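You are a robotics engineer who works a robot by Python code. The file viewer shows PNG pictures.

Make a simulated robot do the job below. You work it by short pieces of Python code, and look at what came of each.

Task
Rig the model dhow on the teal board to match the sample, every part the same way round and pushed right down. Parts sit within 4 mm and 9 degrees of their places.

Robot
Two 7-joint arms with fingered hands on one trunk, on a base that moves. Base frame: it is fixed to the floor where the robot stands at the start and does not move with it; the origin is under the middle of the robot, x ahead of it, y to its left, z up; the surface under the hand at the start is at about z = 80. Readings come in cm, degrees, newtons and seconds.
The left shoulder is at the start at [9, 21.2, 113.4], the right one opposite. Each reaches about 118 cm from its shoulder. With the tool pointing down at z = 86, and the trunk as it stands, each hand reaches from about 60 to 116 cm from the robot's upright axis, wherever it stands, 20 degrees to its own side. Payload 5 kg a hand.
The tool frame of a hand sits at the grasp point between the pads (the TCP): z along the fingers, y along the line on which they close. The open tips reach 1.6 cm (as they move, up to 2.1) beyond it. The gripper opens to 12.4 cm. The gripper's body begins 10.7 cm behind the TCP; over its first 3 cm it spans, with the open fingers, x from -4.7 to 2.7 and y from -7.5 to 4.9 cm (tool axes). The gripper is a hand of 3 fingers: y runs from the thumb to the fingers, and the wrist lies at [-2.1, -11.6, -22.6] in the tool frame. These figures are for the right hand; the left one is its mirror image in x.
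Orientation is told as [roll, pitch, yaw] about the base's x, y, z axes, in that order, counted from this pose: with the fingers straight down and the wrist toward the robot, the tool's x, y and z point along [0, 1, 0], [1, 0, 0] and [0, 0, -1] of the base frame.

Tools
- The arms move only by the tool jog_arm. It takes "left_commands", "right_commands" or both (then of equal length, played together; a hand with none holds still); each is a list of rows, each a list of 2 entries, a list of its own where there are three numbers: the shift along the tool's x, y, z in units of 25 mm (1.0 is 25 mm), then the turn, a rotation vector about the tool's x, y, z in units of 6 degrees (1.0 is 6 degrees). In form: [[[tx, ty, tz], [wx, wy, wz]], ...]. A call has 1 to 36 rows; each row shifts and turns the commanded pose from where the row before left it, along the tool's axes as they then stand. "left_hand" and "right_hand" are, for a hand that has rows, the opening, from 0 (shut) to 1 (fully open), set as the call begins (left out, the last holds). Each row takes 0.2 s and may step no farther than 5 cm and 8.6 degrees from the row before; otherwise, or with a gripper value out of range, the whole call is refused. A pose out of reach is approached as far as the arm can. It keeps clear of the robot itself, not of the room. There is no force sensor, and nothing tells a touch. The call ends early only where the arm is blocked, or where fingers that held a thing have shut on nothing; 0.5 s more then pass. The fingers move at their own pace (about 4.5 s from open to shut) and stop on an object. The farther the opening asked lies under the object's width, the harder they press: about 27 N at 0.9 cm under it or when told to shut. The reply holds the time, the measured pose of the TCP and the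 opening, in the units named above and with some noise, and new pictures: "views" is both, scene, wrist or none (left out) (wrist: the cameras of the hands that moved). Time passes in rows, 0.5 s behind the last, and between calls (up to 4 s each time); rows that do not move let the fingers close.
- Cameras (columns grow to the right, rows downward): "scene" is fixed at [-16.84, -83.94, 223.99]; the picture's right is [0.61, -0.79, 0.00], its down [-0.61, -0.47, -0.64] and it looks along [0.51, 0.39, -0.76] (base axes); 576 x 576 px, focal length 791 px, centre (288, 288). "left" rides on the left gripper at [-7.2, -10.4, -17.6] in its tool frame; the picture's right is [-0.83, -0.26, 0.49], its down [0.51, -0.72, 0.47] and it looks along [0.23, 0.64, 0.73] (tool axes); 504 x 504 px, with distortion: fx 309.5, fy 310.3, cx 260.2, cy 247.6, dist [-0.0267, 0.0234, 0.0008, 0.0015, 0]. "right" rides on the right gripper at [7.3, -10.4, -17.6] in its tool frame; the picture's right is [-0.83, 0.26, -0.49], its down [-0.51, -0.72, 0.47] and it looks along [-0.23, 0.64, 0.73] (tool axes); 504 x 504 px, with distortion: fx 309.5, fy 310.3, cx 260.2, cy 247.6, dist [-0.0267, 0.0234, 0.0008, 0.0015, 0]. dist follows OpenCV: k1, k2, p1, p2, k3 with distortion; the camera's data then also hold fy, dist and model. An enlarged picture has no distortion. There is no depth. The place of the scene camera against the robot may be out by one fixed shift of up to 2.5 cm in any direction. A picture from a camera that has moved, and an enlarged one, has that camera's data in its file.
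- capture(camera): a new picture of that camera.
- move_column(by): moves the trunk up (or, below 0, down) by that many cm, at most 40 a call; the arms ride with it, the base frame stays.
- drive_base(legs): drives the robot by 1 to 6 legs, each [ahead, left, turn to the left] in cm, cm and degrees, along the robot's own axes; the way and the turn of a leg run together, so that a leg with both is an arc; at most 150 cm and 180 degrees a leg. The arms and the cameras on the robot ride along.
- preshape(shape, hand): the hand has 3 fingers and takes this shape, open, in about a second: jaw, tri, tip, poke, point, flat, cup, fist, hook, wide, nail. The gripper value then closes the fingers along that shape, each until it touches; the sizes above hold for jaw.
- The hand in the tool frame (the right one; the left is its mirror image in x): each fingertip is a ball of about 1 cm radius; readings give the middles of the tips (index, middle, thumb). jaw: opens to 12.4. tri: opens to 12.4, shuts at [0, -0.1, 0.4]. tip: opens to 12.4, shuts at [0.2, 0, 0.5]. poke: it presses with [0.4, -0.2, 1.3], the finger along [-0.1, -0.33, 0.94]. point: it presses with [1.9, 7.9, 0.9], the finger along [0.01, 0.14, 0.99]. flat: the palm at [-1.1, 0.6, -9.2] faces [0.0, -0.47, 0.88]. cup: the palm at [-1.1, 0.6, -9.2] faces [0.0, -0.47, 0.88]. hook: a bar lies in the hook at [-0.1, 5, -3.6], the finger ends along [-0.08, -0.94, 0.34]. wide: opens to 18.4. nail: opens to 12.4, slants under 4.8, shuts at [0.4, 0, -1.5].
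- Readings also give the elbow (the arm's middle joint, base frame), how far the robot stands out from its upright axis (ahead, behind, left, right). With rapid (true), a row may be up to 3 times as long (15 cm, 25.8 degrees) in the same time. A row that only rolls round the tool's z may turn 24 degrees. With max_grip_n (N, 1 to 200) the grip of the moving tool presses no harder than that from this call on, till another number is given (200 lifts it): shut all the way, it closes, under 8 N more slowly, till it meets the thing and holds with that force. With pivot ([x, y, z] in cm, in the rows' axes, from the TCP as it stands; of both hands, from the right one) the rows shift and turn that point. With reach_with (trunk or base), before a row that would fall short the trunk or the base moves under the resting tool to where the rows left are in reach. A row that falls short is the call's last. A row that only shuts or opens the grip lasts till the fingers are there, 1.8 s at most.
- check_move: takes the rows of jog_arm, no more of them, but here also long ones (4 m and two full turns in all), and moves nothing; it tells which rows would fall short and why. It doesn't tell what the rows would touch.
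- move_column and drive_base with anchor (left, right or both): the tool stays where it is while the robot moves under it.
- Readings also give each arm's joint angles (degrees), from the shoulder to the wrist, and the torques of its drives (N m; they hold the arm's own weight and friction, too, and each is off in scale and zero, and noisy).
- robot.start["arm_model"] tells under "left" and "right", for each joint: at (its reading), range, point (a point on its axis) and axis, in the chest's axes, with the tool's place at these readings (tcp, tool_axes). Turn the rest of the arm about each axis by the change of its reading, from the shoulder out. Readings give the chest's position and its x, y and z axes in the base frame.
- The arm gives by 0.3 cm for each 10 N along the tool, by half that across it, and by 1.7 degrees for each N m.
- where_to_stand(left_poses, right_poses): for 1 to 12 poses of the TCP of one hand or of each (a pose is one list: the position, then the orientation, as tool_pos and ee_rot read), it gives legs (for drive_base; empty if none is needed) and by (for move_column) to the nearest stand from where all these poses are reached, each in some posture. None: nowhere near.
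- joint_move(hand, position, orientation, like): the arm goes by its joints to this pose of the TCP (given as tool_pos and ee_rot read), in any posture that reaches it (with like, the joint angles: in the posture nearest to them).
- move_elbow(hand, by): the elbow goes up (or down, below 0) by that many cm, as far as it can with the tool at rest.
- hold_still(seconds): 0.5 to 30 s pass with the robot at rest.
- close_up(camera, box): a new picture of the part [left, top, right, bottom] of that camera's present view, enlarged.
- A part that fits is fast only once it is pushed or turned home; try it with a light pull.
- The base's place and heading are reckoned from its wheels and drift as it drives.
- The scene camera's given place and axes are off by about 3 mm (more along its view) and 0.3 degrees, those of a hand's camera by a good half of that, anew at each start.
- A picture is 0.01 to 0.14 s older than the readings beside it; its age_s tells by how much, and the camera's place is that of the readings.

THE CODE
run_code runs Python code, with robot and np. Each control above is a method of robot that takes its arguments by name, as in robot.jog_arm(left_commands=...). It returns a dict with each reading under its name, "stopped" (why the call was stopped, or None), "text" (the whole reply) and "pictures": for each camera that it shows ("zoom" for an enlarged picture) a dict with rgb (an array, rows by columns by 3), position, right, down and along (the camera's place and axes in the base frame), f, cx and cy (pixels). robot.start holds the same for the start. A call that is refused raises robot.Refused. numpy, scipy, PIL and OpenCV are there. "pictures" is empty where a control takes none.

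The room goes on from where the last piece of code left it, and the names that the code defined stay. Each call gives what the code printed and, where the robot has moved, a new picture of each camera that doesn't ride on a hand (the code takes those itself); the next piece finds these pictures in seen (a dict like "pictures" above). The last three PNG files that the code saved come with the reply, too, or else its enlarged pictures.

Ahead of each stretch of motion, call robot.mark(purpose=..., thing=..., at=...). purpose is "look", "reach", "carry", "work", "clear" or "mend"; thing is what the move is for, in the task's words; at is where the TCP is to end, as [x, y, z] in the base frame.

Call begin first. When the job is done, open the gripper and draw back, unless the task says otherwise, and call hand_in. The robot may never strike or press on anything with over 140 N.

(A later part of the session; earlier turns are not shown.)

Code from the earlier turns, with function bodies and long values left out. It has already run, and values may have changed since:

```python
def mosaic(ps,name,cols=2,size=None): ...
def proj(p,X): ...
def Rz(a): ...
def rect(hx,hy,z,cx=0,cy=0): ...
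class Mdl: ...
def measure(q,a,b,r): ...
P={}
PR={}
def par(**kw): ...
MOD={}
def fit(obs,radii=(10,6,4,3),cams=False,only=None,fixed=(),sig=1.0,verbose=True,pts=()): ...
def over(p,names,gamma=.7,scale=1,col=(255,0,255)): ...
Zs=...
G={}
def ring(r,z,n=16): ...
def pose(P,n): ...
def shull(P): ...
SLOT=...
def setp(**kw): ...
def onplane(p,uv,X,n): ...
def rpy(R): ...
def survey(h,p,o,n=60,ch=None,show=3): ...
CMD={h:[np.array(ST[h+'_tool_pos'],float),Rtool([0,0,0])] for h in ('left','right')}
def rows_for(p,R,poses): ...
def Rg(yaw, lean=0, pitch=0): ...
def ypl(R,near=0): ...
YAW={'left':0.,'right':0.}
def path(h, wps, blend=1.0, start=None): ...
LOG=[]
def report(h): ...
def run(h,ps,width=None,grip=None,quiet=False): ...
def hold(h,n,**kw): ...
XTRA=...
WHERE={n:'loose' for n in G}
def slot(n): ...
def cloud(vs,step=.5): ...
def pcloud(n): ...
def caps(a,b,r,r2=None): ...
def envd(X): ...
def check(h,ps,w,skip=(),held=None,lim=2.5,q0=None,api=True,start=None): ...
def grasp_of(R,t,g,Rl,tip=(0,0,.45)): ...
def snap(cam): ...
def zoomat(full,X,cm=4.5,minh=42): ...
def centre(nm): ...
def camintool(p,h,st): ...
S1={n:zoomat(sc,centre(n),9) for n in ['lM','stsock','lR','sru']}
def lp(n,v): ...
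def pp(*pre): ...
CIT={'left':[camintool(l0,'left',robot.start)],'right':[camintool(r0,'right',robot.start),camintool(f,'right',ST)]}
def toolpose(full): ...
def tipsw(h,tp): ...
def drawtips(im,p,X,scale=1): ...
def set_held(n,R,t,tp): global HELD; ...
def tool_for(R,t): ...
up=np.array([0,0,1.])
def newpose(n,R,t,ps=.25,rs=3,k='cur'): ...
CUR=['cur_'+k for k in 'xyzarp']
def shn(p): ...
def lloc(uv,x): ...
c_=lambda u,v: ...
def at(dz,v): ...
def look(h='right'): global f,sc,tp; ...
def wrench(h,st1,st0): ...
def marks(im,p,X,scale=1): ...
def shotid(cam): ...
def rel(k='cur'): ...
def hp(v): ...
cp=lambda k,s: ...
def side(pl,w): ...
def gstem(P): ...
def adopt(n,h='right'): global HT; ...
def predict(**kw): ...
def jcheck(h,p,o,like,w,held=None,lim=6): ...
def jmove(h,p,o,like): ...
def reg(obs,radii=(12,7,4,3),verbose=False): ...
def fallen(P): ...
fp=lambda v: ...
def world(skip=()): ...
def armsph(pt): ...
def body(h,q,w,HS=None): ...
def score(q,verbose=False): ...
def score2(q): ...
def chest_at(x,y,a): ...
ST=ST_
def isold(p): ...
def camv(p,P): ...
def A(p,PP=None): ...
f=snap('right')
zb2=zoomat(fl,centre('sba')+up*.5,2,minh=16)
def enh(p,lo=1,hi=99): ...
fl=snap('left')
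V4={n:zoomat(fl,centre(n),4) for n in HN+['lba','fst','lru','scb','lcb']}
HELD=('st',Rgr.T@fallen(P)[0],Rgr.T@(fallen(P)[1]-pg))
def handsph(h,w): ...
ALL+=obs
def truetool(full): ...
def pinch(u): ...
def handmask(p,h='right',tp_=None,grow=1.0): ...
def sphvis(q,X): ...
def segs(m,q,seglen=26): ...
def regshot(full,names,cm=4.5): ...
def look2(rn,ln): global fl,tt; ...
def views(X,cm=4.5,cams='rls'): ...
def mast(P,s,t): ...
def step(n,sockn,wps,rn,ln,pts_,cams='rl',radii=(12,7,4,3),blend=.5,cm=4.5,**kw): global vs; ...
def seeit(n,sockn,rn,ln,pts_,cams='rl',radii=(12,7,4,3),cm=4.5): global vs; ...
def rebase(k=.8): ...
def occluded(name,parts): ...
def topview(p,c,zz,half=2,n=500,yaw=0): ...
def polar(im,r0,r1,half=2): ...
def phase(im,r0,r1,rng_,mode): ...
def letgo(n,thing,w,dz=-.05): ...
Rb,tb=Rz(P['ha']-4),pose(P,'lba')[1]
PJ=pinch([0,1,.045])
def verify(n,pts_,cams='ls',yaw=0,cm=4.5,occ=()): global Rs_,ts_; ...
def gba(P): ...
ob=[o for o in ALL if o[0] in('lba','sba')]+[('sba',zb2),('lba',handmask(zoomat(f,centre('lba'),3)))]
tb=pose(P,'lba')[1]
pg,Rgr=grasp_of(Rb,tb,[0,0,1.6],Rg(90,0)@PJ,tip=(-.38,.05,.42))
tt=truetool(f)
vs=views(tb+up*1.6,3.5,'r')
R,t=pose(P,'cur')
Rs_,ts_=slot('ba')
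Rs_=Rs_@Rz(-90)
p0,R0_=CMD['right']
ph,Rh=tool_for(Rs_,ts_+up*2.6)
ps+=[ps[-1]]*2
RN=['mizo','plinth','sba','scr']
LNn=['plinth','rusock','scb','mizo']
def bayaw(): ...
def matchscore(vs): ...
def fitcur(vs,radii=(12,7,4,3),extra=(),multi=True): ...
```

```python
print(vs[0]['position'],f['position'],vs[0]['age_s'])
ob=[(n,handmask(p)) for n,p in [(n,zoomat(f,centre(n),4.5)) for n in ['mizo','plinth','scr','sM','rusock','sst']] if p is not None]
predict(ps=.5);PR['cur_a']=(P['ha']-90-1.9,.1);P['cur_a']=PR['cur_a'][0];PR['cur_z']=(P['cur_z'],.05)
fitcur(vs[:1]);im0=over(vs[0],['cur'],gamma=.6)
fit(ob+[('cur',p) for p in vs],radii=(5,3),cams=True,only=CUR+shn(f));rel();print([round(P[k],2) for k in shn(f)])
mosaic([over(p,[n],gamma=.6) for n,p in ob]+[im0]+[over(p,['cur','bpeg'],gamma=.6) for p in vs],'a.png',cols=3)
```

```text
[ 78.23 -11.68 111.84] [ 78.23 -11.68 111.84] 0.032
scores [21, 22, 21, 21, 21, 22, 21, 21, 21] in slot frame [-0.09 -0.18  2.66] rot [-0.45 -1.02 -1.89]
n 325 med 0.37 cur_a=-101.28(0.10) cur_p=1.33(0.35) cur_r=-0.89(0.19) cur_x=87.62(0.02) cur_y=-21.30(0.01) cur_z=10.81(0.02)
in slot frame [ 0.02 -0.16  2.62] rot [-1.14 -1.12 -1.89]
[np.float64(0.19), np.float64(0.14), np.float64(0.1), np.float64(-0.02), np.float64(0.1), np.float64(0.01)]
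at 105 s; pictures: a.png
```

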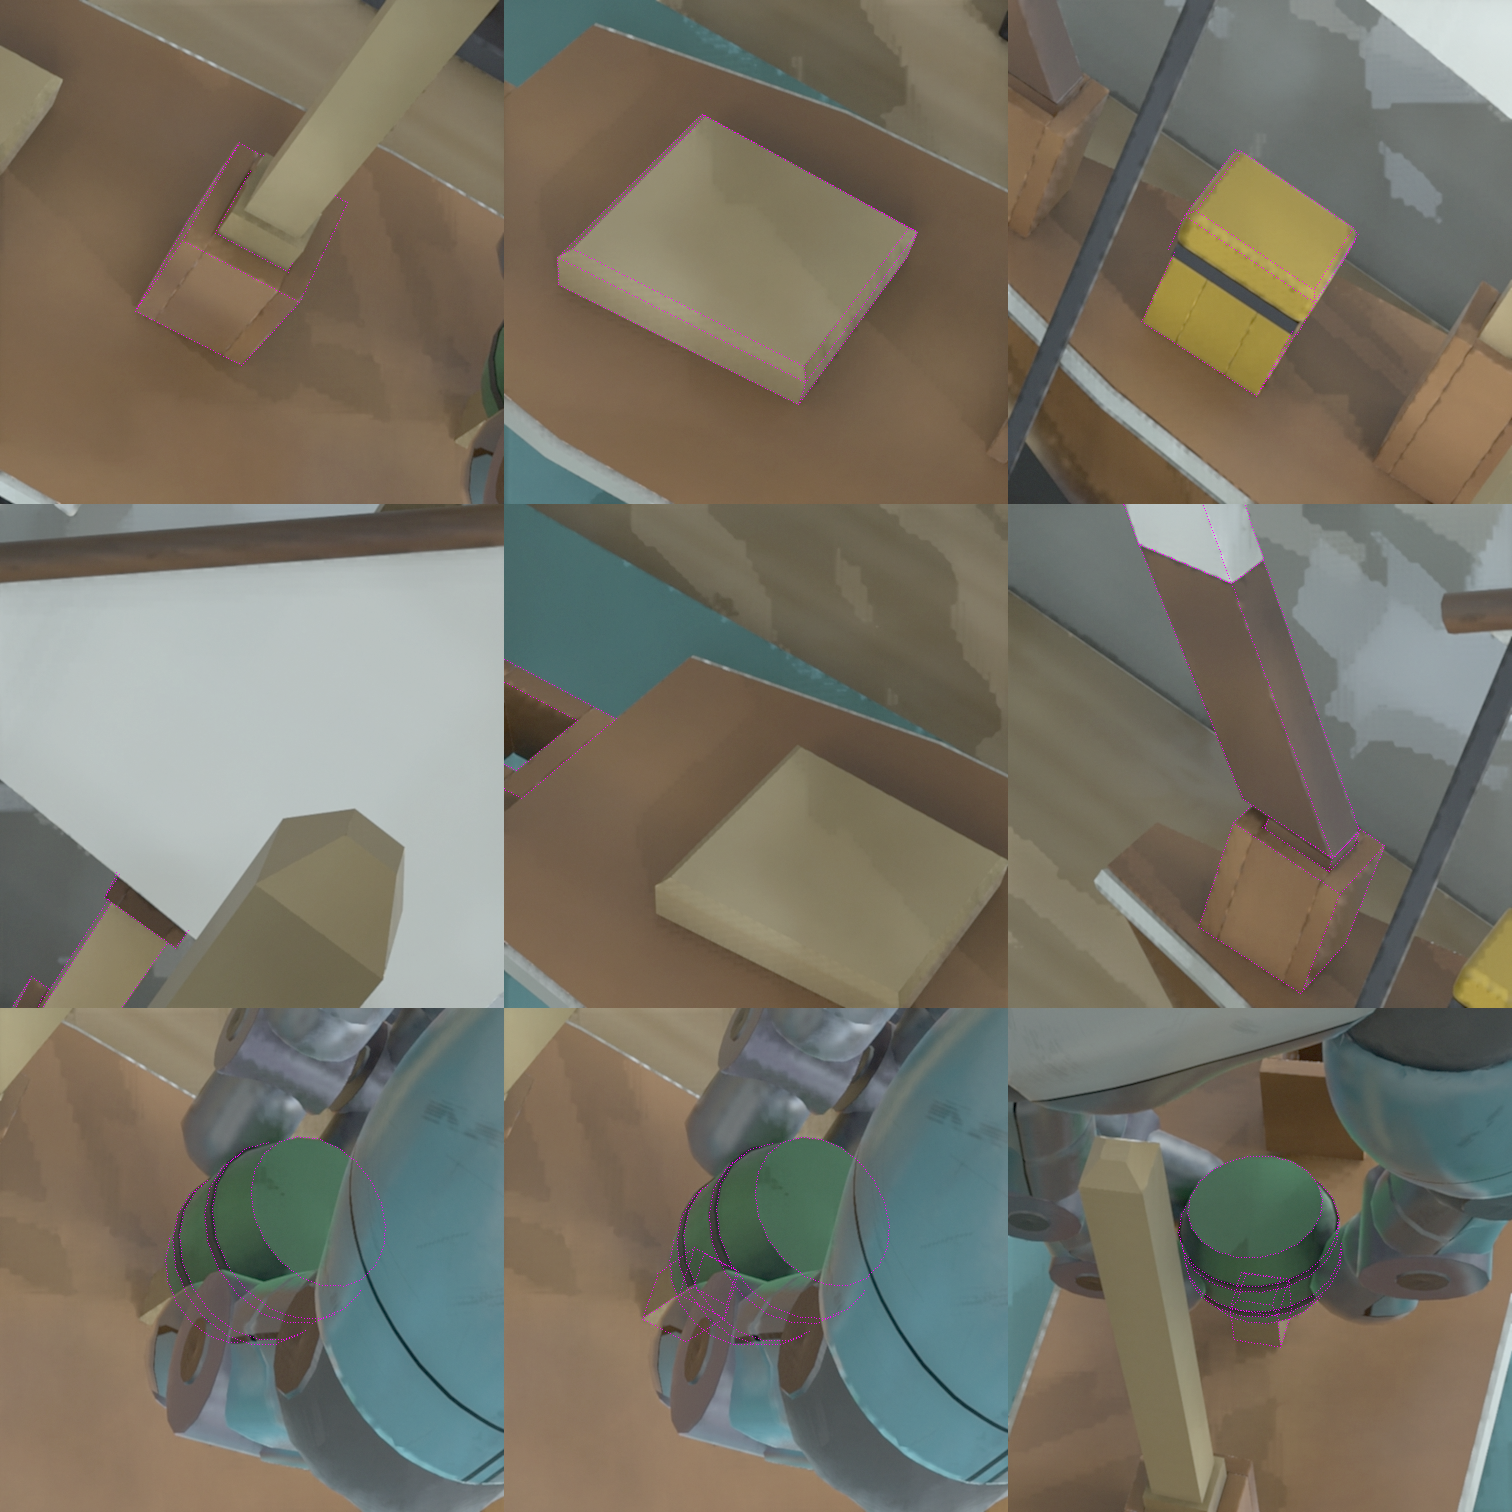

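```python
ALL+=[o for o in ob if o[0]!='sM']
def look2(rn,ln):
    global fl,tt,OBR,OBL
    look();fl=snap('left');OBR=OBL=[]
    if rn:
        P[f"{f['shot']}_0"]=.1;OBR=regshot(f,rn);tt=truetool(f)
    for i in range(6): P[f"{fl['shot']}_{i}"]=P[f"{V4['main']['shot']}_{i}"]
    if ln: OBL=regshot(fl,ln)
def seeit(n,sockn,rn,ln,pts_,cams='rl',radii=(12,7,4,3),cm=4.5,fixyaw=False):
    global vs
    look2(rn,ln);predict(ps=.3);print('expected',end=' ');rel();R,t=pose(P,'cur')
    if n=='ba': PR['cur_a']=(P['cur_a'],.05)
    vs=sum([views(R@np.array(x,float)+t,cm,cams=cams) for x in pts_],[])
    occ=MOD[sockn](P).V if sockn else []
    def f_(P):
        m=G[n](P).tf(*pose(P,'cur'));m.V=m.V+occ;return m
    MOD['cur']=f_;fitcur(vs,radii,multi=n!='ba')
    fit(OBR+OBL+[('cur',p) for p in vs],radii=(5,3),cams=True,only=CUR+shn(f)+shn(fl),verbose=False);print('joint',end=' ');rel()
    mosaic([over(p,['cur']+([sockn] if sockn else []),gamma=.6) for p in vs],'a.png',cols=len(cams) if len(cams)>1 else 2,size=[756,756,756 if len(pts_)==1 else 504,504][len(cams)])
RN=['mizo','plinth','scr','rusock','sst']
step('ba','bpeg',[(1.95,.35)],RN,LNn,[[0,0,.8]]);_=bayaw()
```

```text
t=106.1 stop=None pos [ 87.79 -20.72  93.72] err [-0.11  0.13 -0.  ] rot err [ 0.11  0.16 -0.29] w 1.86 
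   q [118.2, 25.6, -79.2, 88.5, 48.2, -83.1, 69.5] elbow [51.21, -58.16, 109.88] chest [5.22, -19.65, 114.48] 
   tips [[0.86, 1.79, 0.56], [-1.57, 1.86, 0.54], [0.15, -2.21, 0.44]] tq [31.57, -0.55, 11.24, 2.21, -1.22, 1.26, -0.02]
tool - cmd [-0.11  0.05  0.03] [ 0.24  0.15 -0.36]
shot [ 0.09  0.09  0.1  -0.16  0.08  0.04]
true - cmd [-0.06 -0.05 -0.04] [ 0.3   0.06 -0.21]
shot [-0.02 -0.04  0.03  0.1   0.04  0.02]
expected in slot frame [0.01 0.01 1.94] rot [ 0.01  0.07 -0.19]
scores [65] in slot frame [0.   0.02 1.94] rot [ 0.25  0.17 -0.19]
joint in slot frame [-0.    0.02  1.94] rot [ 0.28  0.19 -0.19]
right 3.18 (20, 0.0069, -1.4)
right 2.2 (20, 0.0076, -2.8)
left 3.18 (20, 0.0069, -0.1)
left 2.2 (20, 0.0077, -1.5)
at 106 s; pictures: scene, a.png
```

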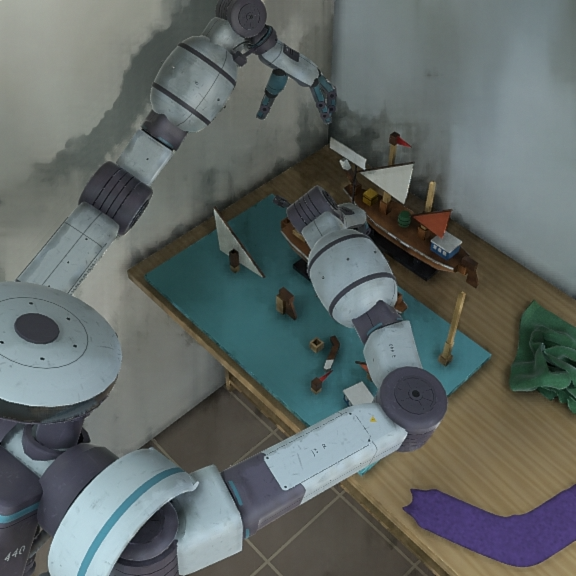

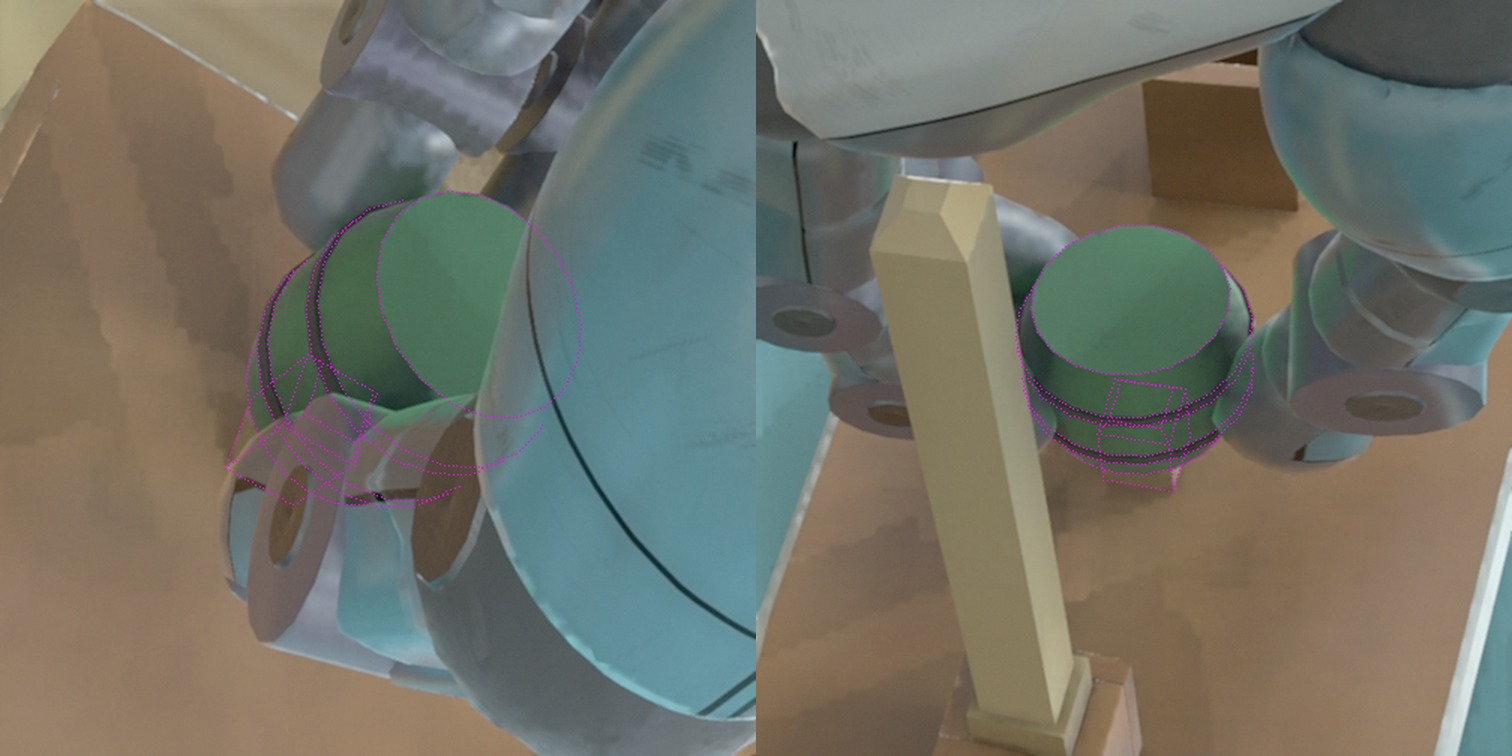

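```python
P['cur_a']-=1.0;i0=len(LOG)-1
robot.mark(purpose='work',thing='green barrel',at=(CMD['right'][0]-up*2).tolist())
step('ba','bpeg',[(1.1,.28)],RN,LNn,[[0,0,.8]]);_=bayaw();print('F',wrench('right',LOG[-1],LOG[i0]))
```

```text
t=107.2 stop=None pos [ 87.83 -20.7   92.89] err [-0.05  0.14  0.01] rot err [0.08 0.17 0.11] w 1.82 
   q [117.6, 25.8, -79.3, 88.3, 48.2, -82.0, 68.0] elbow [51.13, -58.67, 109.16] chest [5.23, -19.64, 114.48] 
   tips [[0.86, 1.79, 0.56], [-1.57, 1.86, 0.54], [0.15, -2.21, 0.44]] tq [32.41, -1.87, 11.45, 2.44, -1.11, 1.27, -0.02]
tool - cmd [-0.07  0.13 -0.04] [0.02 0.18 0.13]
shot [ 0.12  0.1   0.12 -0.05  0.05 -0.09]
true - cmd [-0.04 -0.02 -0.13] [0.12 0.14 0.11]
shot [-0.03 -0.05  0.02  0.1   0.04  0.02]
expected in slot frame [-0.03  0.01  1.  ] rot [-0.04 -0.18  0.32]
scores [66] in slot frame [-0.02  0.    1.02] rot [-0.18 -0.32  0.32]
joint in slot frame [-0.02 -0.    1.02] rot [-0.19 -0.3   0.32]
right 3.18 (20, 0.0059, 0.7)
right 2.2 (20, 0.0076, -0.9)
left 3.18 (20, 0.0065, 1.0)
left 2.2 (20, 0.0069, -0.1)
F [ 0.88 -0.67 -0.96]
at 107 s; pictures: scene, a.png
```

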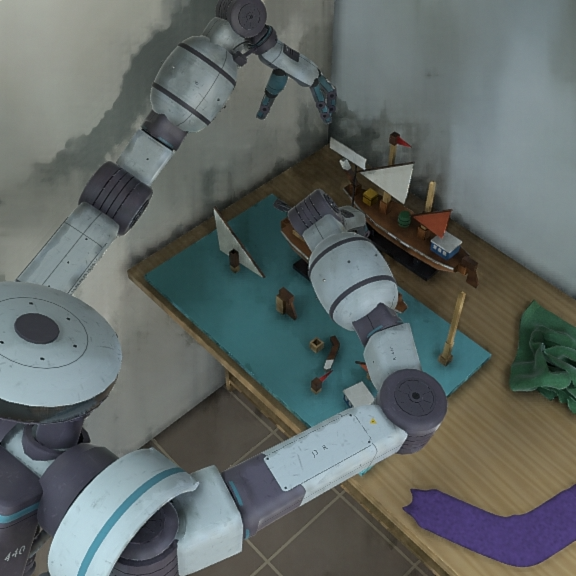

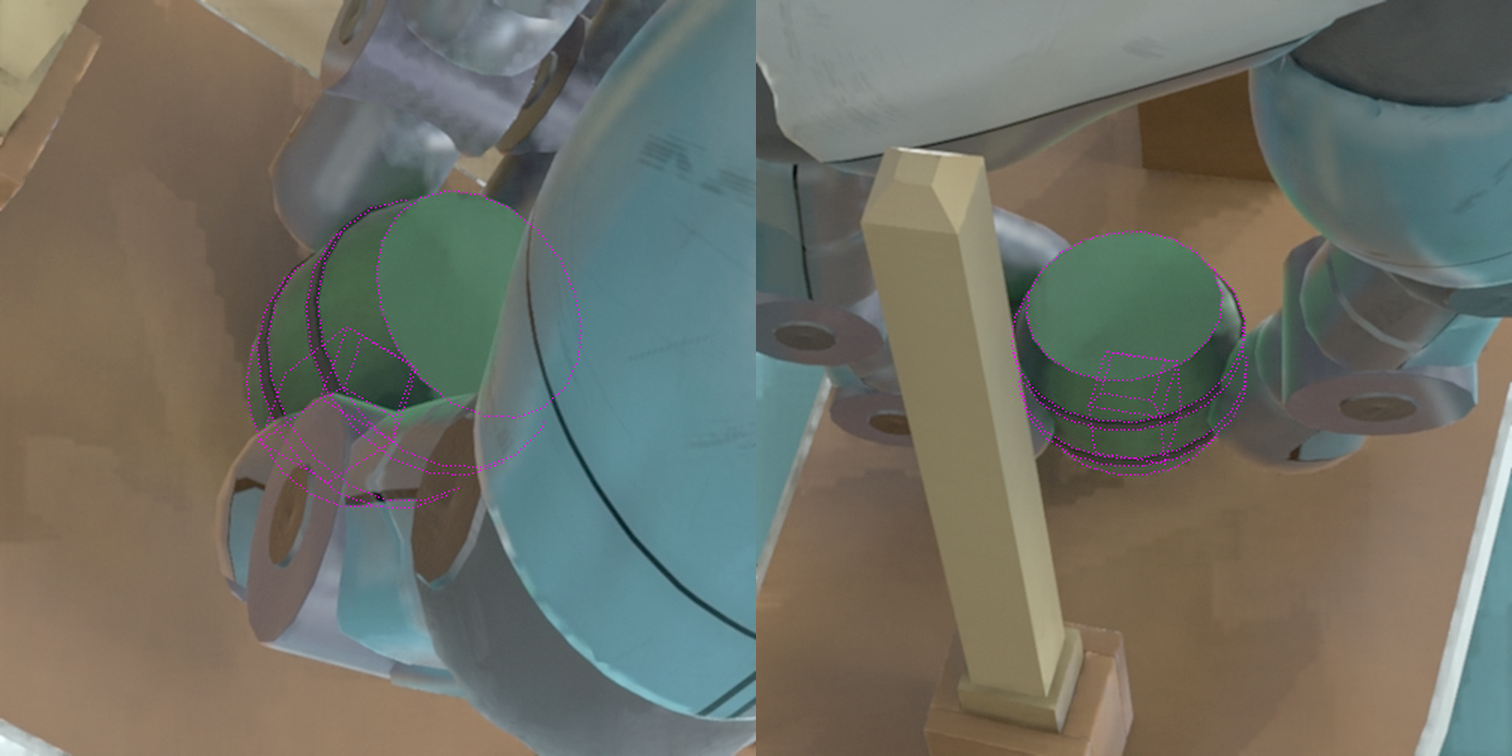

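```python
step('ba','bpeg',[(.1,.6),(-.55,.3)],RN,LNn,[[0,0,.8]]);print('F',wrench('right',LOG[-1],LOG[i0]));ALL+=OBR+OBL
WHERE['ba']='set'
Rr_,tr_=Rz(P['lru_a']),pose(P,'lru')[1]
for lean in (15,20,25,30):
    Rl=Rg(0,lean)@pinch([0,1,.05]);g=[0,1.25,1.0]
    pg,Rgr=grasp_of(Rr_,tr_,g,Rl,tip=(0,-.1,.42));p2,R2=grasp_of(*slot('ru'),g,Rl,tip=(0,-.1,.42))
    o=survey('right',pg,rpy(Rgr),n=20,show=2)
    if o: check('right',[(pg,Rgr),(pg+up*3,Rgr)],3,skip=['ru'],q0=o[0][1],api=False,lim=5)
    check('right',[(p2+up*3.5,R2),(p2,R2)],3,skip=['ru'],q0=[123,2,-88,63,53,-79,73],api=False,lim=5)
```

```text
t=108.5 stop=None pos [ 87.84 -20.84  91.65] err [-0.03  0.03  0.33] rot err [ 0.16 -0.14 -0.15] w 1.85 
   q [116.6, 25.9, -79.4, 88.6, 46.9, -81.5, 69.0] elbow [51.16, -58.68, 108.65] chest [5.16, -19.64, 114.57] 
   tips [[0.86, 1.72, 0.55], [-1.55, 1.8, 0.52], [0.15, -2.21, 0.44]] tq [28.68, -0.95, 8.65, 2.18, -0.68, 0.83, -0.04]
tool - cmd [-0.1   0.15  0.41] [ 0.16 -0.04 -0.08]
shot [ 0.15  0.03  0.13 -0.05 -0.02 -0.04]
true - cmd [-0.01 -0.04  0.39] [ 0.18 -0.1  -0.1 ]
shot [-0.02 -0.1  -0.04  0.   -0.04 -0.07]
expected in slot frame [ 0.    0.04 -0.04] rot [ 0.22  0.1  -0.21]
scores [64] in slot frame [0.02 0.01 0.02] rot [-0.46 -0.1  -0.21]
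joint in slot frame [0.01 0.01 0.03] rot [-0.35 -0.1  -0.21]
F [0.99 0.02 3.69]
right [ 73.36 -16.25  88.16] [-15.02  -2.76 171.2 ] 7
    margin 20 [126.  18. -98.  67. -45.  95.  52.] elbow [ 53. -52. 114.]
    margin 14 [118.  18. -84.  67. -55. 101.  57.] elbow [ 53. -52. 109.]
2 rows; q end [127.  18. -97.  67. -44.  97.  53.] margin 18 elbow [ 53.26 -52.41 115.89] 
 near: {('index', 'holders'): (1.06, 0), ('index', 'board'): (5.0, 0), ('middle', 'holders'): (1.09, 0), ('thumb', 'hull'): (4.38, 0), ('thumb', 'holders'): (0.55, 0), ('palm', 'm'): (3.38, 0), ('wrist', 'm'): (1.3, 0), ('arm', 'm'): (2.95, 0)}
2 rows; q end [125.  -6. -94.  54.  52. -86.  66.] margin 17 elbow [ 53.99 -32.41 114.57] 
 near: {('index', 'rusock'): (0.99, 1), ('index', 'hull'): (2.29, 1), ('middle', 'rusock'): (1.11, 1), ('middle', 'plinth'): (2.77, 1), ('middle', 'hull'): (0.66, 1), ('thumb', 'rusock'): (0.6, 1), ('thumb', 'hull'): (1.49, 1), ('palm', 'other arm'): (3.63, 0), ('wrist', 'other arm'): (1.43, 0), ('arm', 'other arm'): (3.18, 0), ('thumb', 'plinth'): (4.2, 1)}
right [ 73.35 -16.29  88.15] [-20.02  -2.69 171.44] 4
    margin 14 [114.  20. -78.  69. -58. 101.  56.] elbow [ 52. -54. 107.]
    margin 11 [111.  19. -71.  69. -63. 104.  58.] elbow [ 52. -53. 104.]
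2 rows; q end [116.  20. -77.  69. -56. 102.  57.] margin 13 elbow [ 52.64 -53.81 108.1 ] 
 near: {('index', 'holders'): (1.03, 0), ('index', 'board'): (4.93, 0), ('middle', 'holders'): (1.18, 0), ('thumb', 'hull'): (4.33, 0), ('thumb', 'holders'): (0.55, 0), ('palm', 'm'): (4.9, 0), ('wrist', 'm'): (2.89, 0), ('arm', 'm'): (4.55, 0)}
2 rows; q end [126.  -9. -96.  50.  52. -88.  63.] margin 14 elbow [ 53.47 -29.89 114.81] 
 near: {('index', 'rusock'): (0.95, 1), ('index', 'hull'): (2.25, 1), ('middle', 'rusock'): (1.2, 1), ('middle', 'plinth'): (2.84, 1), ('middle', 'hull'): (0.8, 1), ('thumb', 'rusock'): (0.6, 1), ('thumb', 'hull'): (1.48, 1), ('palm', 'other arm'): (3.46, 0), ('wrist', 'other arm'): (1.26, 0), ('arm', 'other arm'): (3.0, 0), ('thumb', 'plinth'): (4.2, 1)}
right [ 73.35 -16.32  88.13] [-25.03  -2.59 171.67] 6
    margin 23 [121.  22. -91.  70. -46.  92.  48.] elbow [ 52. -56. 111.]
    margin 13 [110.  21. -71.  70. -61. 102.  55.] elbow [ 52. -55. 103.]
2 rows; q end [123.  23. -90.  70. -45.  94.  49.] margin 21 elbow [ 52.3  -55.93 112.72] 
 near: {('index', 'holders'): (0.99, 0), ('index', 'board'): (4.86, 0), ('middle', 'holders'): (1.28, 0), ('thumb', 'hull'): (4.25, 0), ('thumb', 'holders'): (0.55, 0), ('wrist', 'm'): (4.54, 0)}
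2 rows; q end [126. -12. -98.  45.  52. -89.  59.] margin 11 elbow [ 52.77 -27.24 114.84] 
 near: {('index', 'rusock'): (0.91, 1), ('index', 'hull'): (2.21, 1), ('middle', 'rusock'): (1.29, 1), ('middle', 'plinth'): (2.92, 1), ('middle', 'hull'): (0.94, 1), ('thumb', 'rusock'): (0.6, 1), ('thumb', 'hull'): (1.47, 1), ('palm', 'other arm'): (3.69, 0), ('wrist', 'other arm'): (1.49, 0), ('cam', 'wall'): (4.34, 0), ('arm', 'other arm'): (2.81, 0), ('thumb', 'plinth'): (4.19, 1)}
right [ 73.34 -16.35  88.12] [-30.03  -2.48 171.89] 7
    margin 25 [ 120.   24.  -90.   72.  135.  -90. -136.] elbow [ 52. -57. 110.]
    margin 23 [ 124.   24.  -97.   72.  141.  -87. -139.] elbow [ 52. -57. 113.]
2 rows; q end [ 122.   24.  -89.   72.  136.  -91. -134.] margin 24 elbow [ 51.74 -57.46 111.8 ] 
 near: {('index', 'holders'): (0.95, 0), ('index', 'board'): (4.79, 0), ('middle', 'holders'): (1.37, 0), ('thumb', 'hull'): (4.13, 0), ('thumb', 'holders'): (0.56, 0), ('cam', 'cr'): (3.82, 0), ('cam', 'stsock'): (4.5, 0)}
2 rows; q end [ 126.  -16. -100.   40.   52.  -90.   55.] margin 7 elbow [ 51.85 -24.43 114.61] 
 near: {('index', 'rusock'): (0.88, 1), ('index', 'hull'): (2.17, 1), ('middle', 'rusock'): (1.38, 1), ('middle', 'plinth'): (3.01, 1), ('middle', 'hull'): (1.08, 1), ('thumb', 'rusock'): (0.6, 1), ('thumb', 'hull'): (1.47, 1), ('palm', 'other arm'): (4.31, 0), ('wrist', 'other arm'): (2.11, 0), ('cam', 'wall'): (3.24, 0), ('arm', 'other arm'): (2.58, 0), ('thumb', 'plinth'): (4.18, 1)}
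at 109 s; pictures: scene, a.png
```

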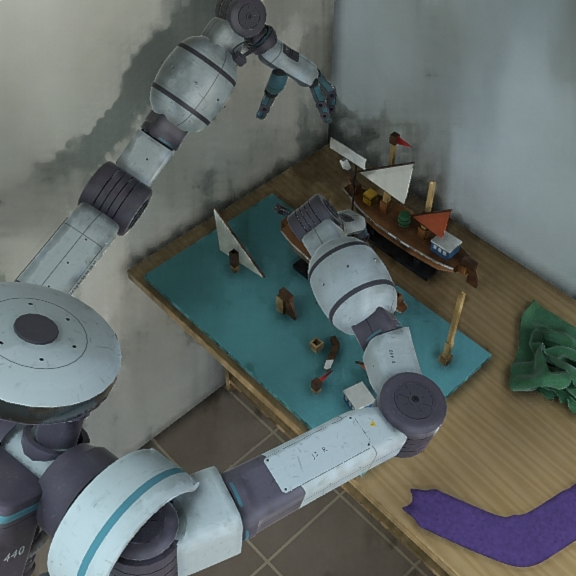

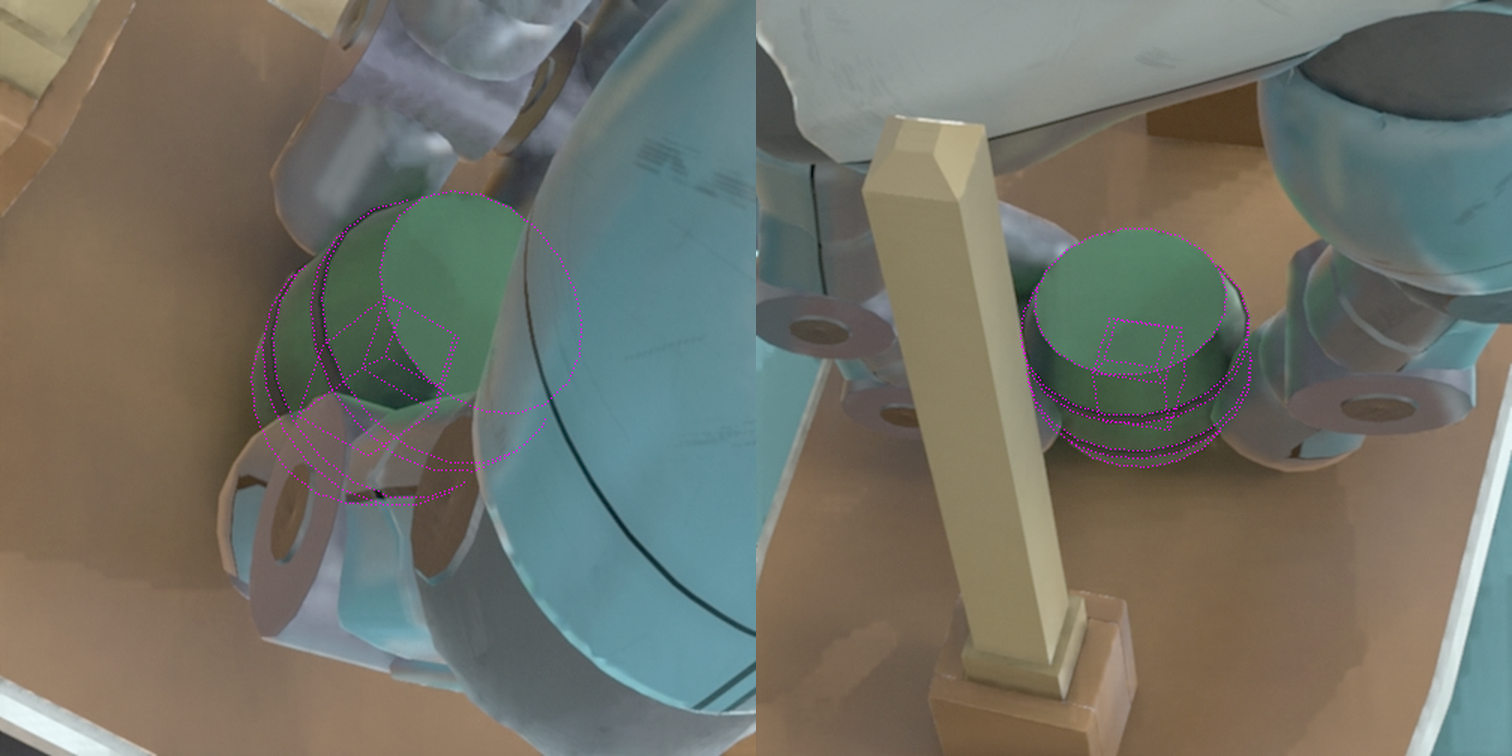

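```python
def letgo(n,thing,w,dz=-.1):
    robot.mark(purpose='clear',thing=thing,at=(CMD['right'][0]+up*6).tolist())
    p,R=CMD['right'];q,_=tool_for(Rs_,ts_+up*dz);q=np.r_[p[:2],q[2]]
    run('right',[(q,R)],quiet=True);hold('right',1,width=w,quiet=True);WHERE[n]='set';print('width',ST['right_width'],ST['clock'])
letgo('ba','green barrel',3.7)
p0,R0_=CMD['right'];Rl=Rg(0,20)@pinch([0,1,.05]);g=[0,1.35,1.0]
pg,Rgr=grasp_of(Rr_,tr_,g,Rl,tip=(0,-.1,.42));p2,R2=grasp_of(*slot('ru'),g,Rl,tip=(0,-.1,.42))
pre=pg-Rgr[:,2]*3.6
ps=path('right',[(p0+up*4.2+[0,-.4,0],None,1.6),([79,-23,98],(20,3,-2),3),([72,-21,97],(110,14,-3),3),(pre+[0,-1.5,2],(171.4,20,-2.7),3),(pre,Rgr,1.5)],blend=2);ps+=[ps[-1]]
q=check('right',ps+path('right',[(pg,Rgr,1)],start=ps[-1]),3.3,lim=4)
HELD=('ru',Rgr.T@Rr_,Rgr.T@(tr_-pg));YAW['right']=171
ps2=path('right',[(pg+up*3.2,None,.9),([73,-19,95],(120,15,-3),3),([77,-14,97],(10,15,-3),3),([84,-7,95.5],R2,2.5),(p2+[-1,0,3.4],R2,2),(p2+up*3.2,R2,1)],blend=2,start=(pg,Rgr));YAW['right']=-9
check('right',ps2,1.2,skip=['ru'],held=HELD,q0=q,api=False,lim=4)
print(robot.check_move(right_commands=rows_for(*CMD['right'],ps[::4]+[(pg,Rgr)]+ps2[::-2][::-1]+[(p2,R2)]))['text'])
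```

```text
width 3.6 110.3
36 rows; q end [ 110.   19.  -70.   69.  117. -105. -122.] margin 8 elbow [ 52.18 -53.17 103.63] 
 near: {('index', 'm'): (3.43, 0), ('index', 'ba'): (0.44, 0), ('index', 'miz'): (2.86, 0), ('index', 'bpeg'): (1.35, 0), ('index', 'hull'): (1.05, 0), ('middle', 'ba'): (0.4, 0), ('middle', 'main'): (3.05, 3), ('middle', 'bpeg'): (1.36, 0), ('middle', 'hull'): (1.0, 0), ('thumb', 'ba'): (0.1, 0), ('thumb', 'miz'): (3.88, 0), ('thumb', 'bpeg'): (1.11, 0), ('thumb', 'hull'): (0.9, 0), ('palm', 'm'): (2.48, 0), ('index', 'ru'): (0.95, 33), ('middle', 'ru'): (1.0, 34), ('thumb', 'ru'): (0.81, 35), ('thumb', 'holders'): (0.68, 35), ('index', 'holders'): (1.2, 35), ('middle', 'holders'): (1.29, 35), ('wrist', 'm'): (2.99, 35)}
  every row is in reach
37 rows; q end [124.  -9. -87.  50.  44. -92.  59.] margin 9 elbow [ 53.66 -29.94 113.85] 
 near: {('index', 'holders'): (0.66, 0), ('middle', 'holders'): (0.87, 0), ('thumb', 'holders'): (0.25, 0), ('wrist', 'm'): (3.06, 0), ('held', 'holders'): (0.15, 1), ('held', 'board'): (0.49, 0), ('wrist', 'other arm'): (0.14, 31), ('held', 'hull'): (0.11, 32), ('palm', 'other arm'): (2.34, 31), ('arm', 'other arm'): (1.89, 31), ('index', 'plinth'): (3.06, 31), ('index', 'hull'): (3.53, 32), ('held', 'plinth'): (0.96, 32), ('middle', 'plinth'): (3.25, 32), ('held', 'rusock'): (0.07, 34), ('index', 'rusock'): (3.1, 36), ('thumb', 'hull'): (3.64, 33), ('middle', 'rusock'): (3.79, 36), ('middle', 'hull'): (3.83, 36), ('thumb', 'rusock'): (3.18, 36)}
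every row is in reach
right fingertips at the last pose, as now bent (base frame): [[94.1, -1.2, 90.5], [93.7, -3.5, 91.4], [88.2, -1.1, 90.7]]
at 110 s; pictures: scene
```

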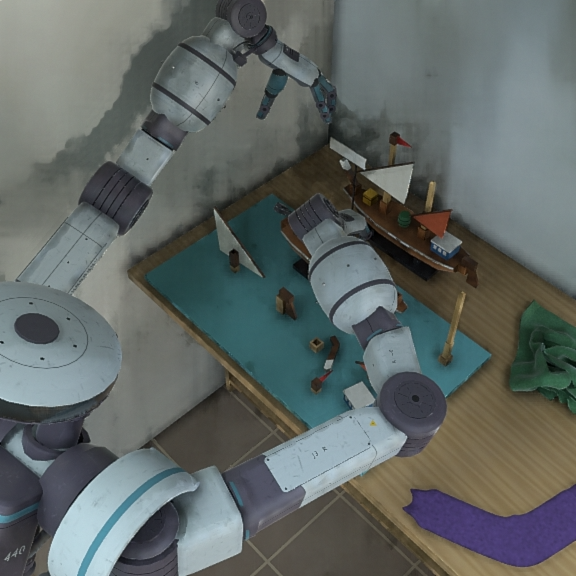

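```python
robot.mark(purpose='reach',thing='rudder',at=pg.tolist())
run('right',ps,width=3.6)
look2(['lru','fst','lfl','lW'],['plinth','rusock','scb','mizo'])
zc=zoomat(f,centre('lcb'),5)
mosaic([over(f,[])]+[over(p,[n]) for n,p in OBR]+([over(zc,[])] if zc is not None else []),'a.png',cols=3)
```

```text
t=116.7 stop=None pos [ 73.25 -17.45  91.49] err [-0.06  0.18 -0.04] rot err [ 0.18 -0.02 -0.35] w 3.57 
   q [111.5, 19.7, -68.5, 69.8, 117.9, -106.7, -119.9] elbow [52.42, -54.06, 104.84] chest [5.29, -19.54, 114.54] 
   tips [[0.83, 2.8, 0.48], [-1.66, 2.78, 0.38], [0.02, -2.96, 0.42]] tq [32.99, -1.15, 8.96, 5.23, 0.57, 0.04, 0.08]
tool - cmd [-0.14  0.01 -0.08] [ 0.05 -0.01 -0.15]
shot [ 0.06  0.06 -0.01 -0.01 -0.01 -0.05]
true - cmd [-0.1   0.07 -0.05] [ 0.03  0.03 -0.18]
shot [-0.07 -0.04 -0.01  0.04 -0.01 -0.11]
at 117 s; pictures: scene, a.png
```

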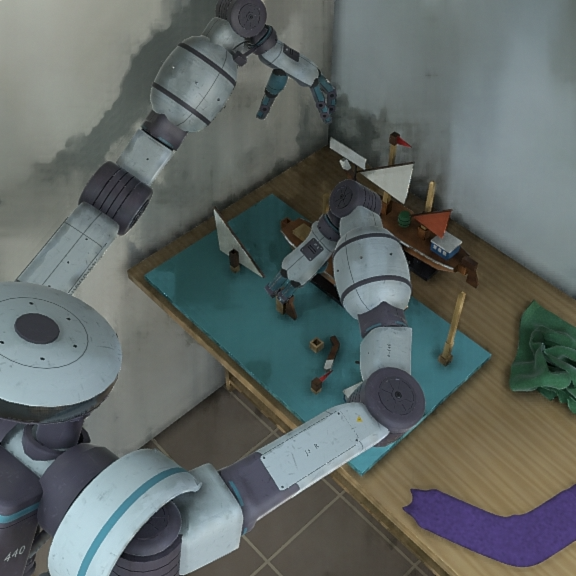

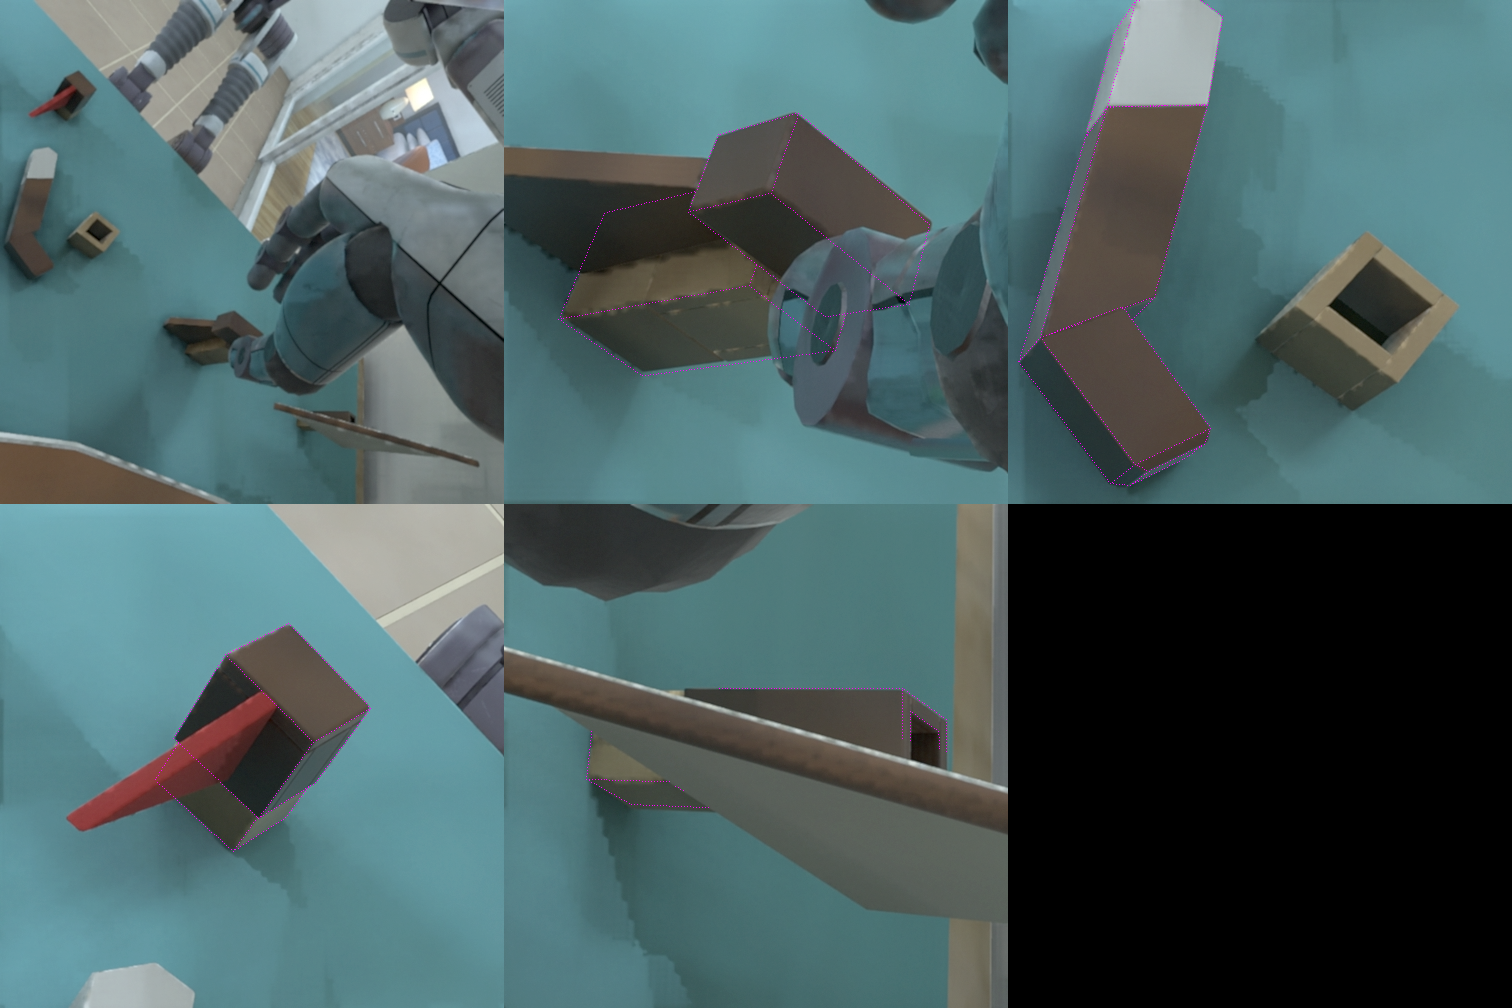

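```python
ALL+=OBR;rebase(.6)
run('right',path('right',[(pg,Rgr,1.3)],blend=1.5),width=2.4)
hold('right',2,width=0,grip=10)
look2(['fst','lfl','lW'],[])
newpose('ru',Rr_,tr_,ps=.08,rs=2);vs=views(Rr_@[0,2,-.7]+tr_,4.5,'r');fit([('cur',p) for p in vs],radii=(10,6,3),only=CUR)
R,t=pose(P,'cur');print((tipsw('right',tt)-t)@R)
vs+=views(Rr_@[0,2,-.7]+tr_,4.5,'s')
mosaic([over(p,['cur'],scale=1.3,gamma=.55) for p in vs],'a.png')
Mr=CIT['right'][0][1];tcr=CIT['right'][0][0]
def camat(p,R): return dict(position=p+R@tcr,right=R@Mr[0],down=R@Mr[1],along=R@Mr[2],f=309.5,cx=260,cy=248)
Rcb,tcb=pose(P,'lcb');FF=np.array([[2.2,2.5,1.7],[2.2,-2.5,1.7]])@Rcb.T+tcb
for p,o in [([73,-17,95],(171,0)),([73,-20,96],(171,0)),([72,-22,96],(171,5)),([72,-24,96],(165,5)),([70,-23,96],(165,0))]: print(p,o,proj(camat(np.array(p,float),Rg(*o)),FF).ravel())
```

```text
t=118.2 stop=None pos [ 73.48 -16.29  88.14] err [ 0.14  0.09 -0.01] rot err [ 0.18 -0.02 -0.35] w 2.49 
   q [109.9, 18.7, -69.9, 68.7, 116.5, -104.8, -121.6] elbow [52.17, -53.24, 103.57] chest [5.25, -19.6, 114.51] 
   tips [[0.84, 2.22, 0.48], [-1.5, 2.22, 0.47], [-0.01, -2.2, 0.33]] tq [33.32, -1.33, 9.18, 6.2, 0.52, 0.06, 0.02]
t=119.7 stop=None pos [ 73.48 -16.3   88.17] err [0.14 0.08 0.02] rot err [ 0.18 -0.02 -0.35] w 1.07 
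   q [109.9, 18.7, -69.9, 68.7, 116.5, -104.8, -121.6] elbow [51.94, -53.1, 103.52] chest [5.24, -19.6, 114.51] 
   tips [[0.81, 1.34, 0.5], [-1.48, 1.61, 0.52], [0.09, -1.74, 0.3]] tq [32.57, -1.89, 8.92, 6.31, 0.63, -0.07, -0.02]
tool - cmd [-0.06  0.09  0.12] [ 0.05  0.01 -0.25]
shot [-0.12 -0.03 -0.06 -0.03  0.03  0.04]
true - cmd [-0.05 -0.05  0.07] [ 0.04 -0.01 -0.19]
n 19 med 0.24 cur_a=172.86(0.48) cur_p=-1.38(0.90) cur_r=0.93(0.50) cur_x=73.60(0.04) cur_y=-14.92(0.04) cur_z=5.22(0.05)
[[ 1.49  2.07  0.81]
 [ 1.65 -0.11  1.55]
 [-1.62  1.55  1.02]]
[73, -17, 95] (171, 0) [-51.55 186.37 -98.56 144.9 ]
[73, -20, 96] (171, 0) [ -8.89 208.47 -52.57 169.79]
[72, -22, 96] (171, 5) [ -5.09 208.37 -52.29 164.19]
[72, -24, 96] (165, 5) [  0.86 233.24 -54.47 191.64]
[70, -23, 96] (165, 0) [-10.6  265.42 -65.21 227.62]
at 120 s; pictures: scene, a.png
```

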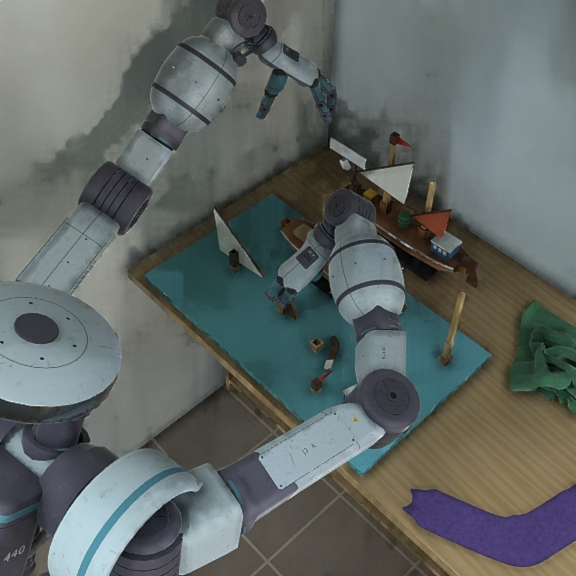

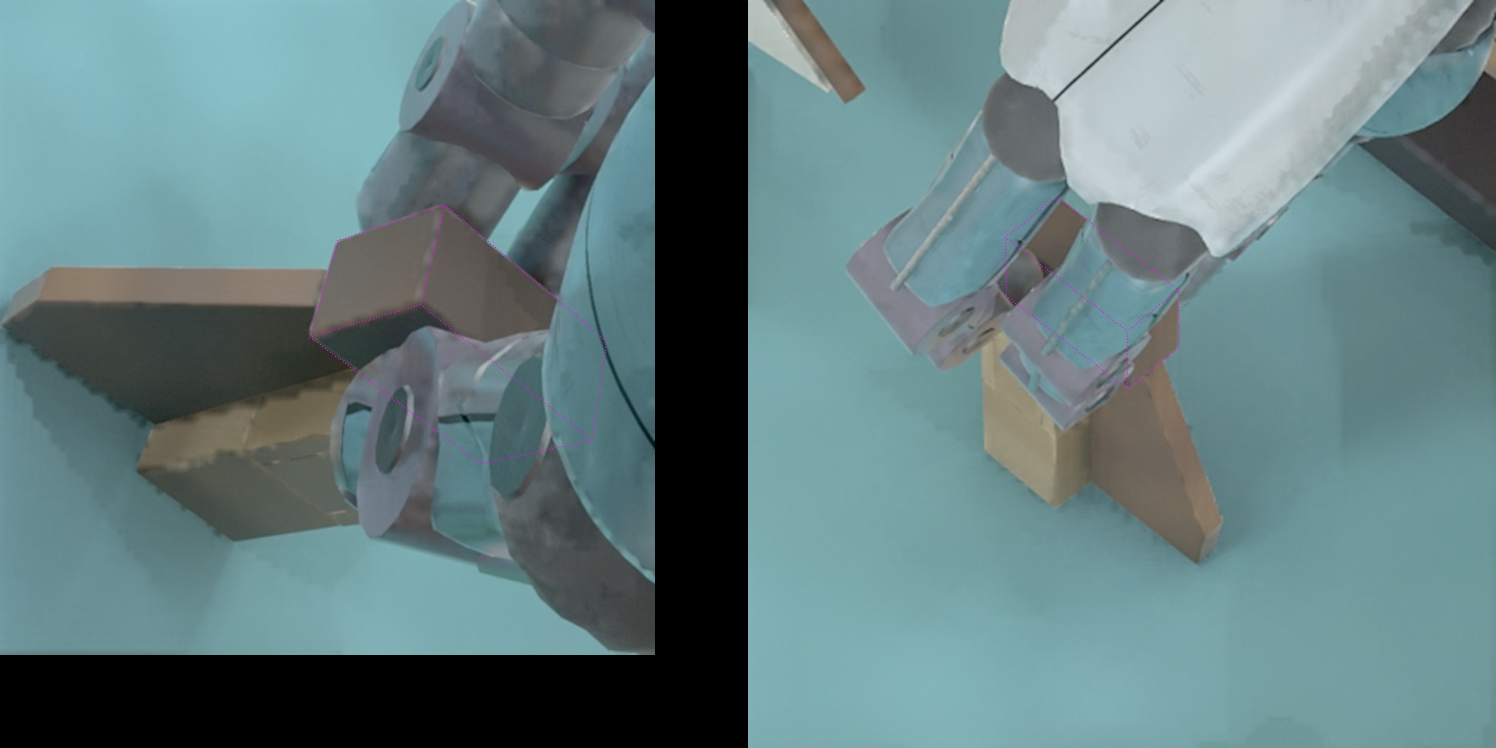

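```python
Rs,ts=shull(P);tsr=Rs@np.array(SLOT['ru'](P),float)+ts
print([Rs.T@(onplane(S1['sru'],uv,tsr+Rs[:,0]*.25,Rs[:,0])-tsr) for uv in [(281,388),(343,430),(353,411)]])
Rl_,tl_=pose(P,'lru');print([Rl_.T@(onplane(Zs['rud'],uv,tl_+Rl_[:,0]*.25,Rl_[:,0])-tl_) for uv in [(365,540),(374,508),(316,347)]])
par(b1y=(1.4,.3),b1z=(-5,.3),b2y=(4.4,.3),b3y=(4.6,.3),b3z=(-4,.3),b4y=(2.75,.2),b0y=(1.5,.3),bw=(.25,.05),pinl=(2.4,.4))
def gru(P):
    pl=[(P['b0y'],0),(P['b1y'],P['b1z']),(P['b2y'],P['b1z']),(P['b3y'],P['b3z']),(P['b4y'],0)]
    return Mdl().box(P['rw'],(P['ry1']-P['ry0'])/2,0,P['rh'],0,(P['ry1']+P['ry0'])/2).prism(*side(pl,P['bw'])).prism(rect(.5,.5,-P['pinl']),rect(.65,.65,.16-P['pinl']),rect(.65,.65,0),skip=(2,))
G['ru']=gru;XTRA['ru']=[]
ob=[o for o in ALL if o[0] in('lru','sru')]
fit(ob,radii=(12,8,5,3),only=['b1y','b1z','b2y','b3y','b3z','b4y','b0y','bw','rw','ry0','ry1','rh'])
fit([('cur',p) for p in vs],radii=(10,6,3),only=CUR)
mosaic([over(p,[n],gamma=.55) for n,p in ob[-4:]]+[over(p,['cur'],gamma=.55) for p in vs],'a.png',cols=3,size=504)
adopt('ru');Rs_,ts_=slot('ru');p0,R0_=CMD['right'];ph,Rh=tool_for(Rs_,ts_+up*3.1);print(ph,ypl(Rh))
ps=path('right',[(p0+up*3.2,None,.9),([73,-19,94],(120,15,-3),3),([76,-13,94],(10,12,-3),3),([82.5,-5.5,94.3],Rh,2.5),(ph+[-3.5,.3,0],Rh,2),(ph,Rh,1.2)],blend=2);ps+=[ps[-1]]*2
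check('right',ps,1.2,held=HELD,lim=4)
```

```text
[array([ 0.25,  1.38, -4.92]), array([ 0.25,  4.39, -4.95]), array([ 0.25,  4.58, -3.65])]
[array([ 0.25,  4.22, -5.07]), array([ 0.25,  4.47, -3.77]), array([ 0.25,  2.7 , -0.11])]
n 326 med 0.49 b0y=1.29(0.03) b1y=1.40(0.02) b1z=-5.00(0.02) b2y=4.39(0.02) b3y=4.59(0.01) b3z=-3.84(0.03) b4y=2.72(0.02) bw=0.29(0.01) rh=1.94(0.01) rw=0.74(0.00) ry0=-0.70(0.01) ry1=2.79(0.01)
n 72 med 0.51 cur_a=173.07(0.23) cur_p=-1.28(0.14) cur_r=1.21(0.15) cur_x=73.59(0.01) cur_y=-14.93(0.01) cur_z=5.25(0.01)
[91.1  -1.53 94.21] [-11.11  18.64  -3.78]
40 rows; q end [123.  -9. -85.  50.  42. -93.  62.] margin 9 elbow [ 53.59 -29.94 113.19] 
 near: {('index', 'holders'): (0.66, 0), ('middle', 'holders'): (0.87, 0), ('thumb', 'holders'): (0.25, 0), ('wrist', 'm'): (3.06, 0), ('held', 'holders'): (0.09, 0), ('held', 'board'): (0.37, 0), ('held', 'W'): (2.17, 27), ('wrist', 'other arm'): (-0.57, 32), ('index', 'hull'): (3.02, 31), ('palm', 'other arm'): (1.63, 32), ('arm', 'other arm'): (1.18, 32), ('held', 'hull'): (0.7, 33), ('index', 'plinth'): (3.7, 31), ('middle', 'hull'): (3.59, 33), ('middle', 'plinth'): (3.25, 32), ('held', 'plinth'): (2.75, 32), ('index', 'rusock'): (2.89, 34), ('held', 'rusock'): (0.2, 35), ('middle', 'rusock'): (3.6, 35), ('thumb', 'hull'): (3.61, 35), ('thumb', 'rusock'): (3.0, 37)}
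  every row is in reach
at 120 s; pictures: scene, a.png
```

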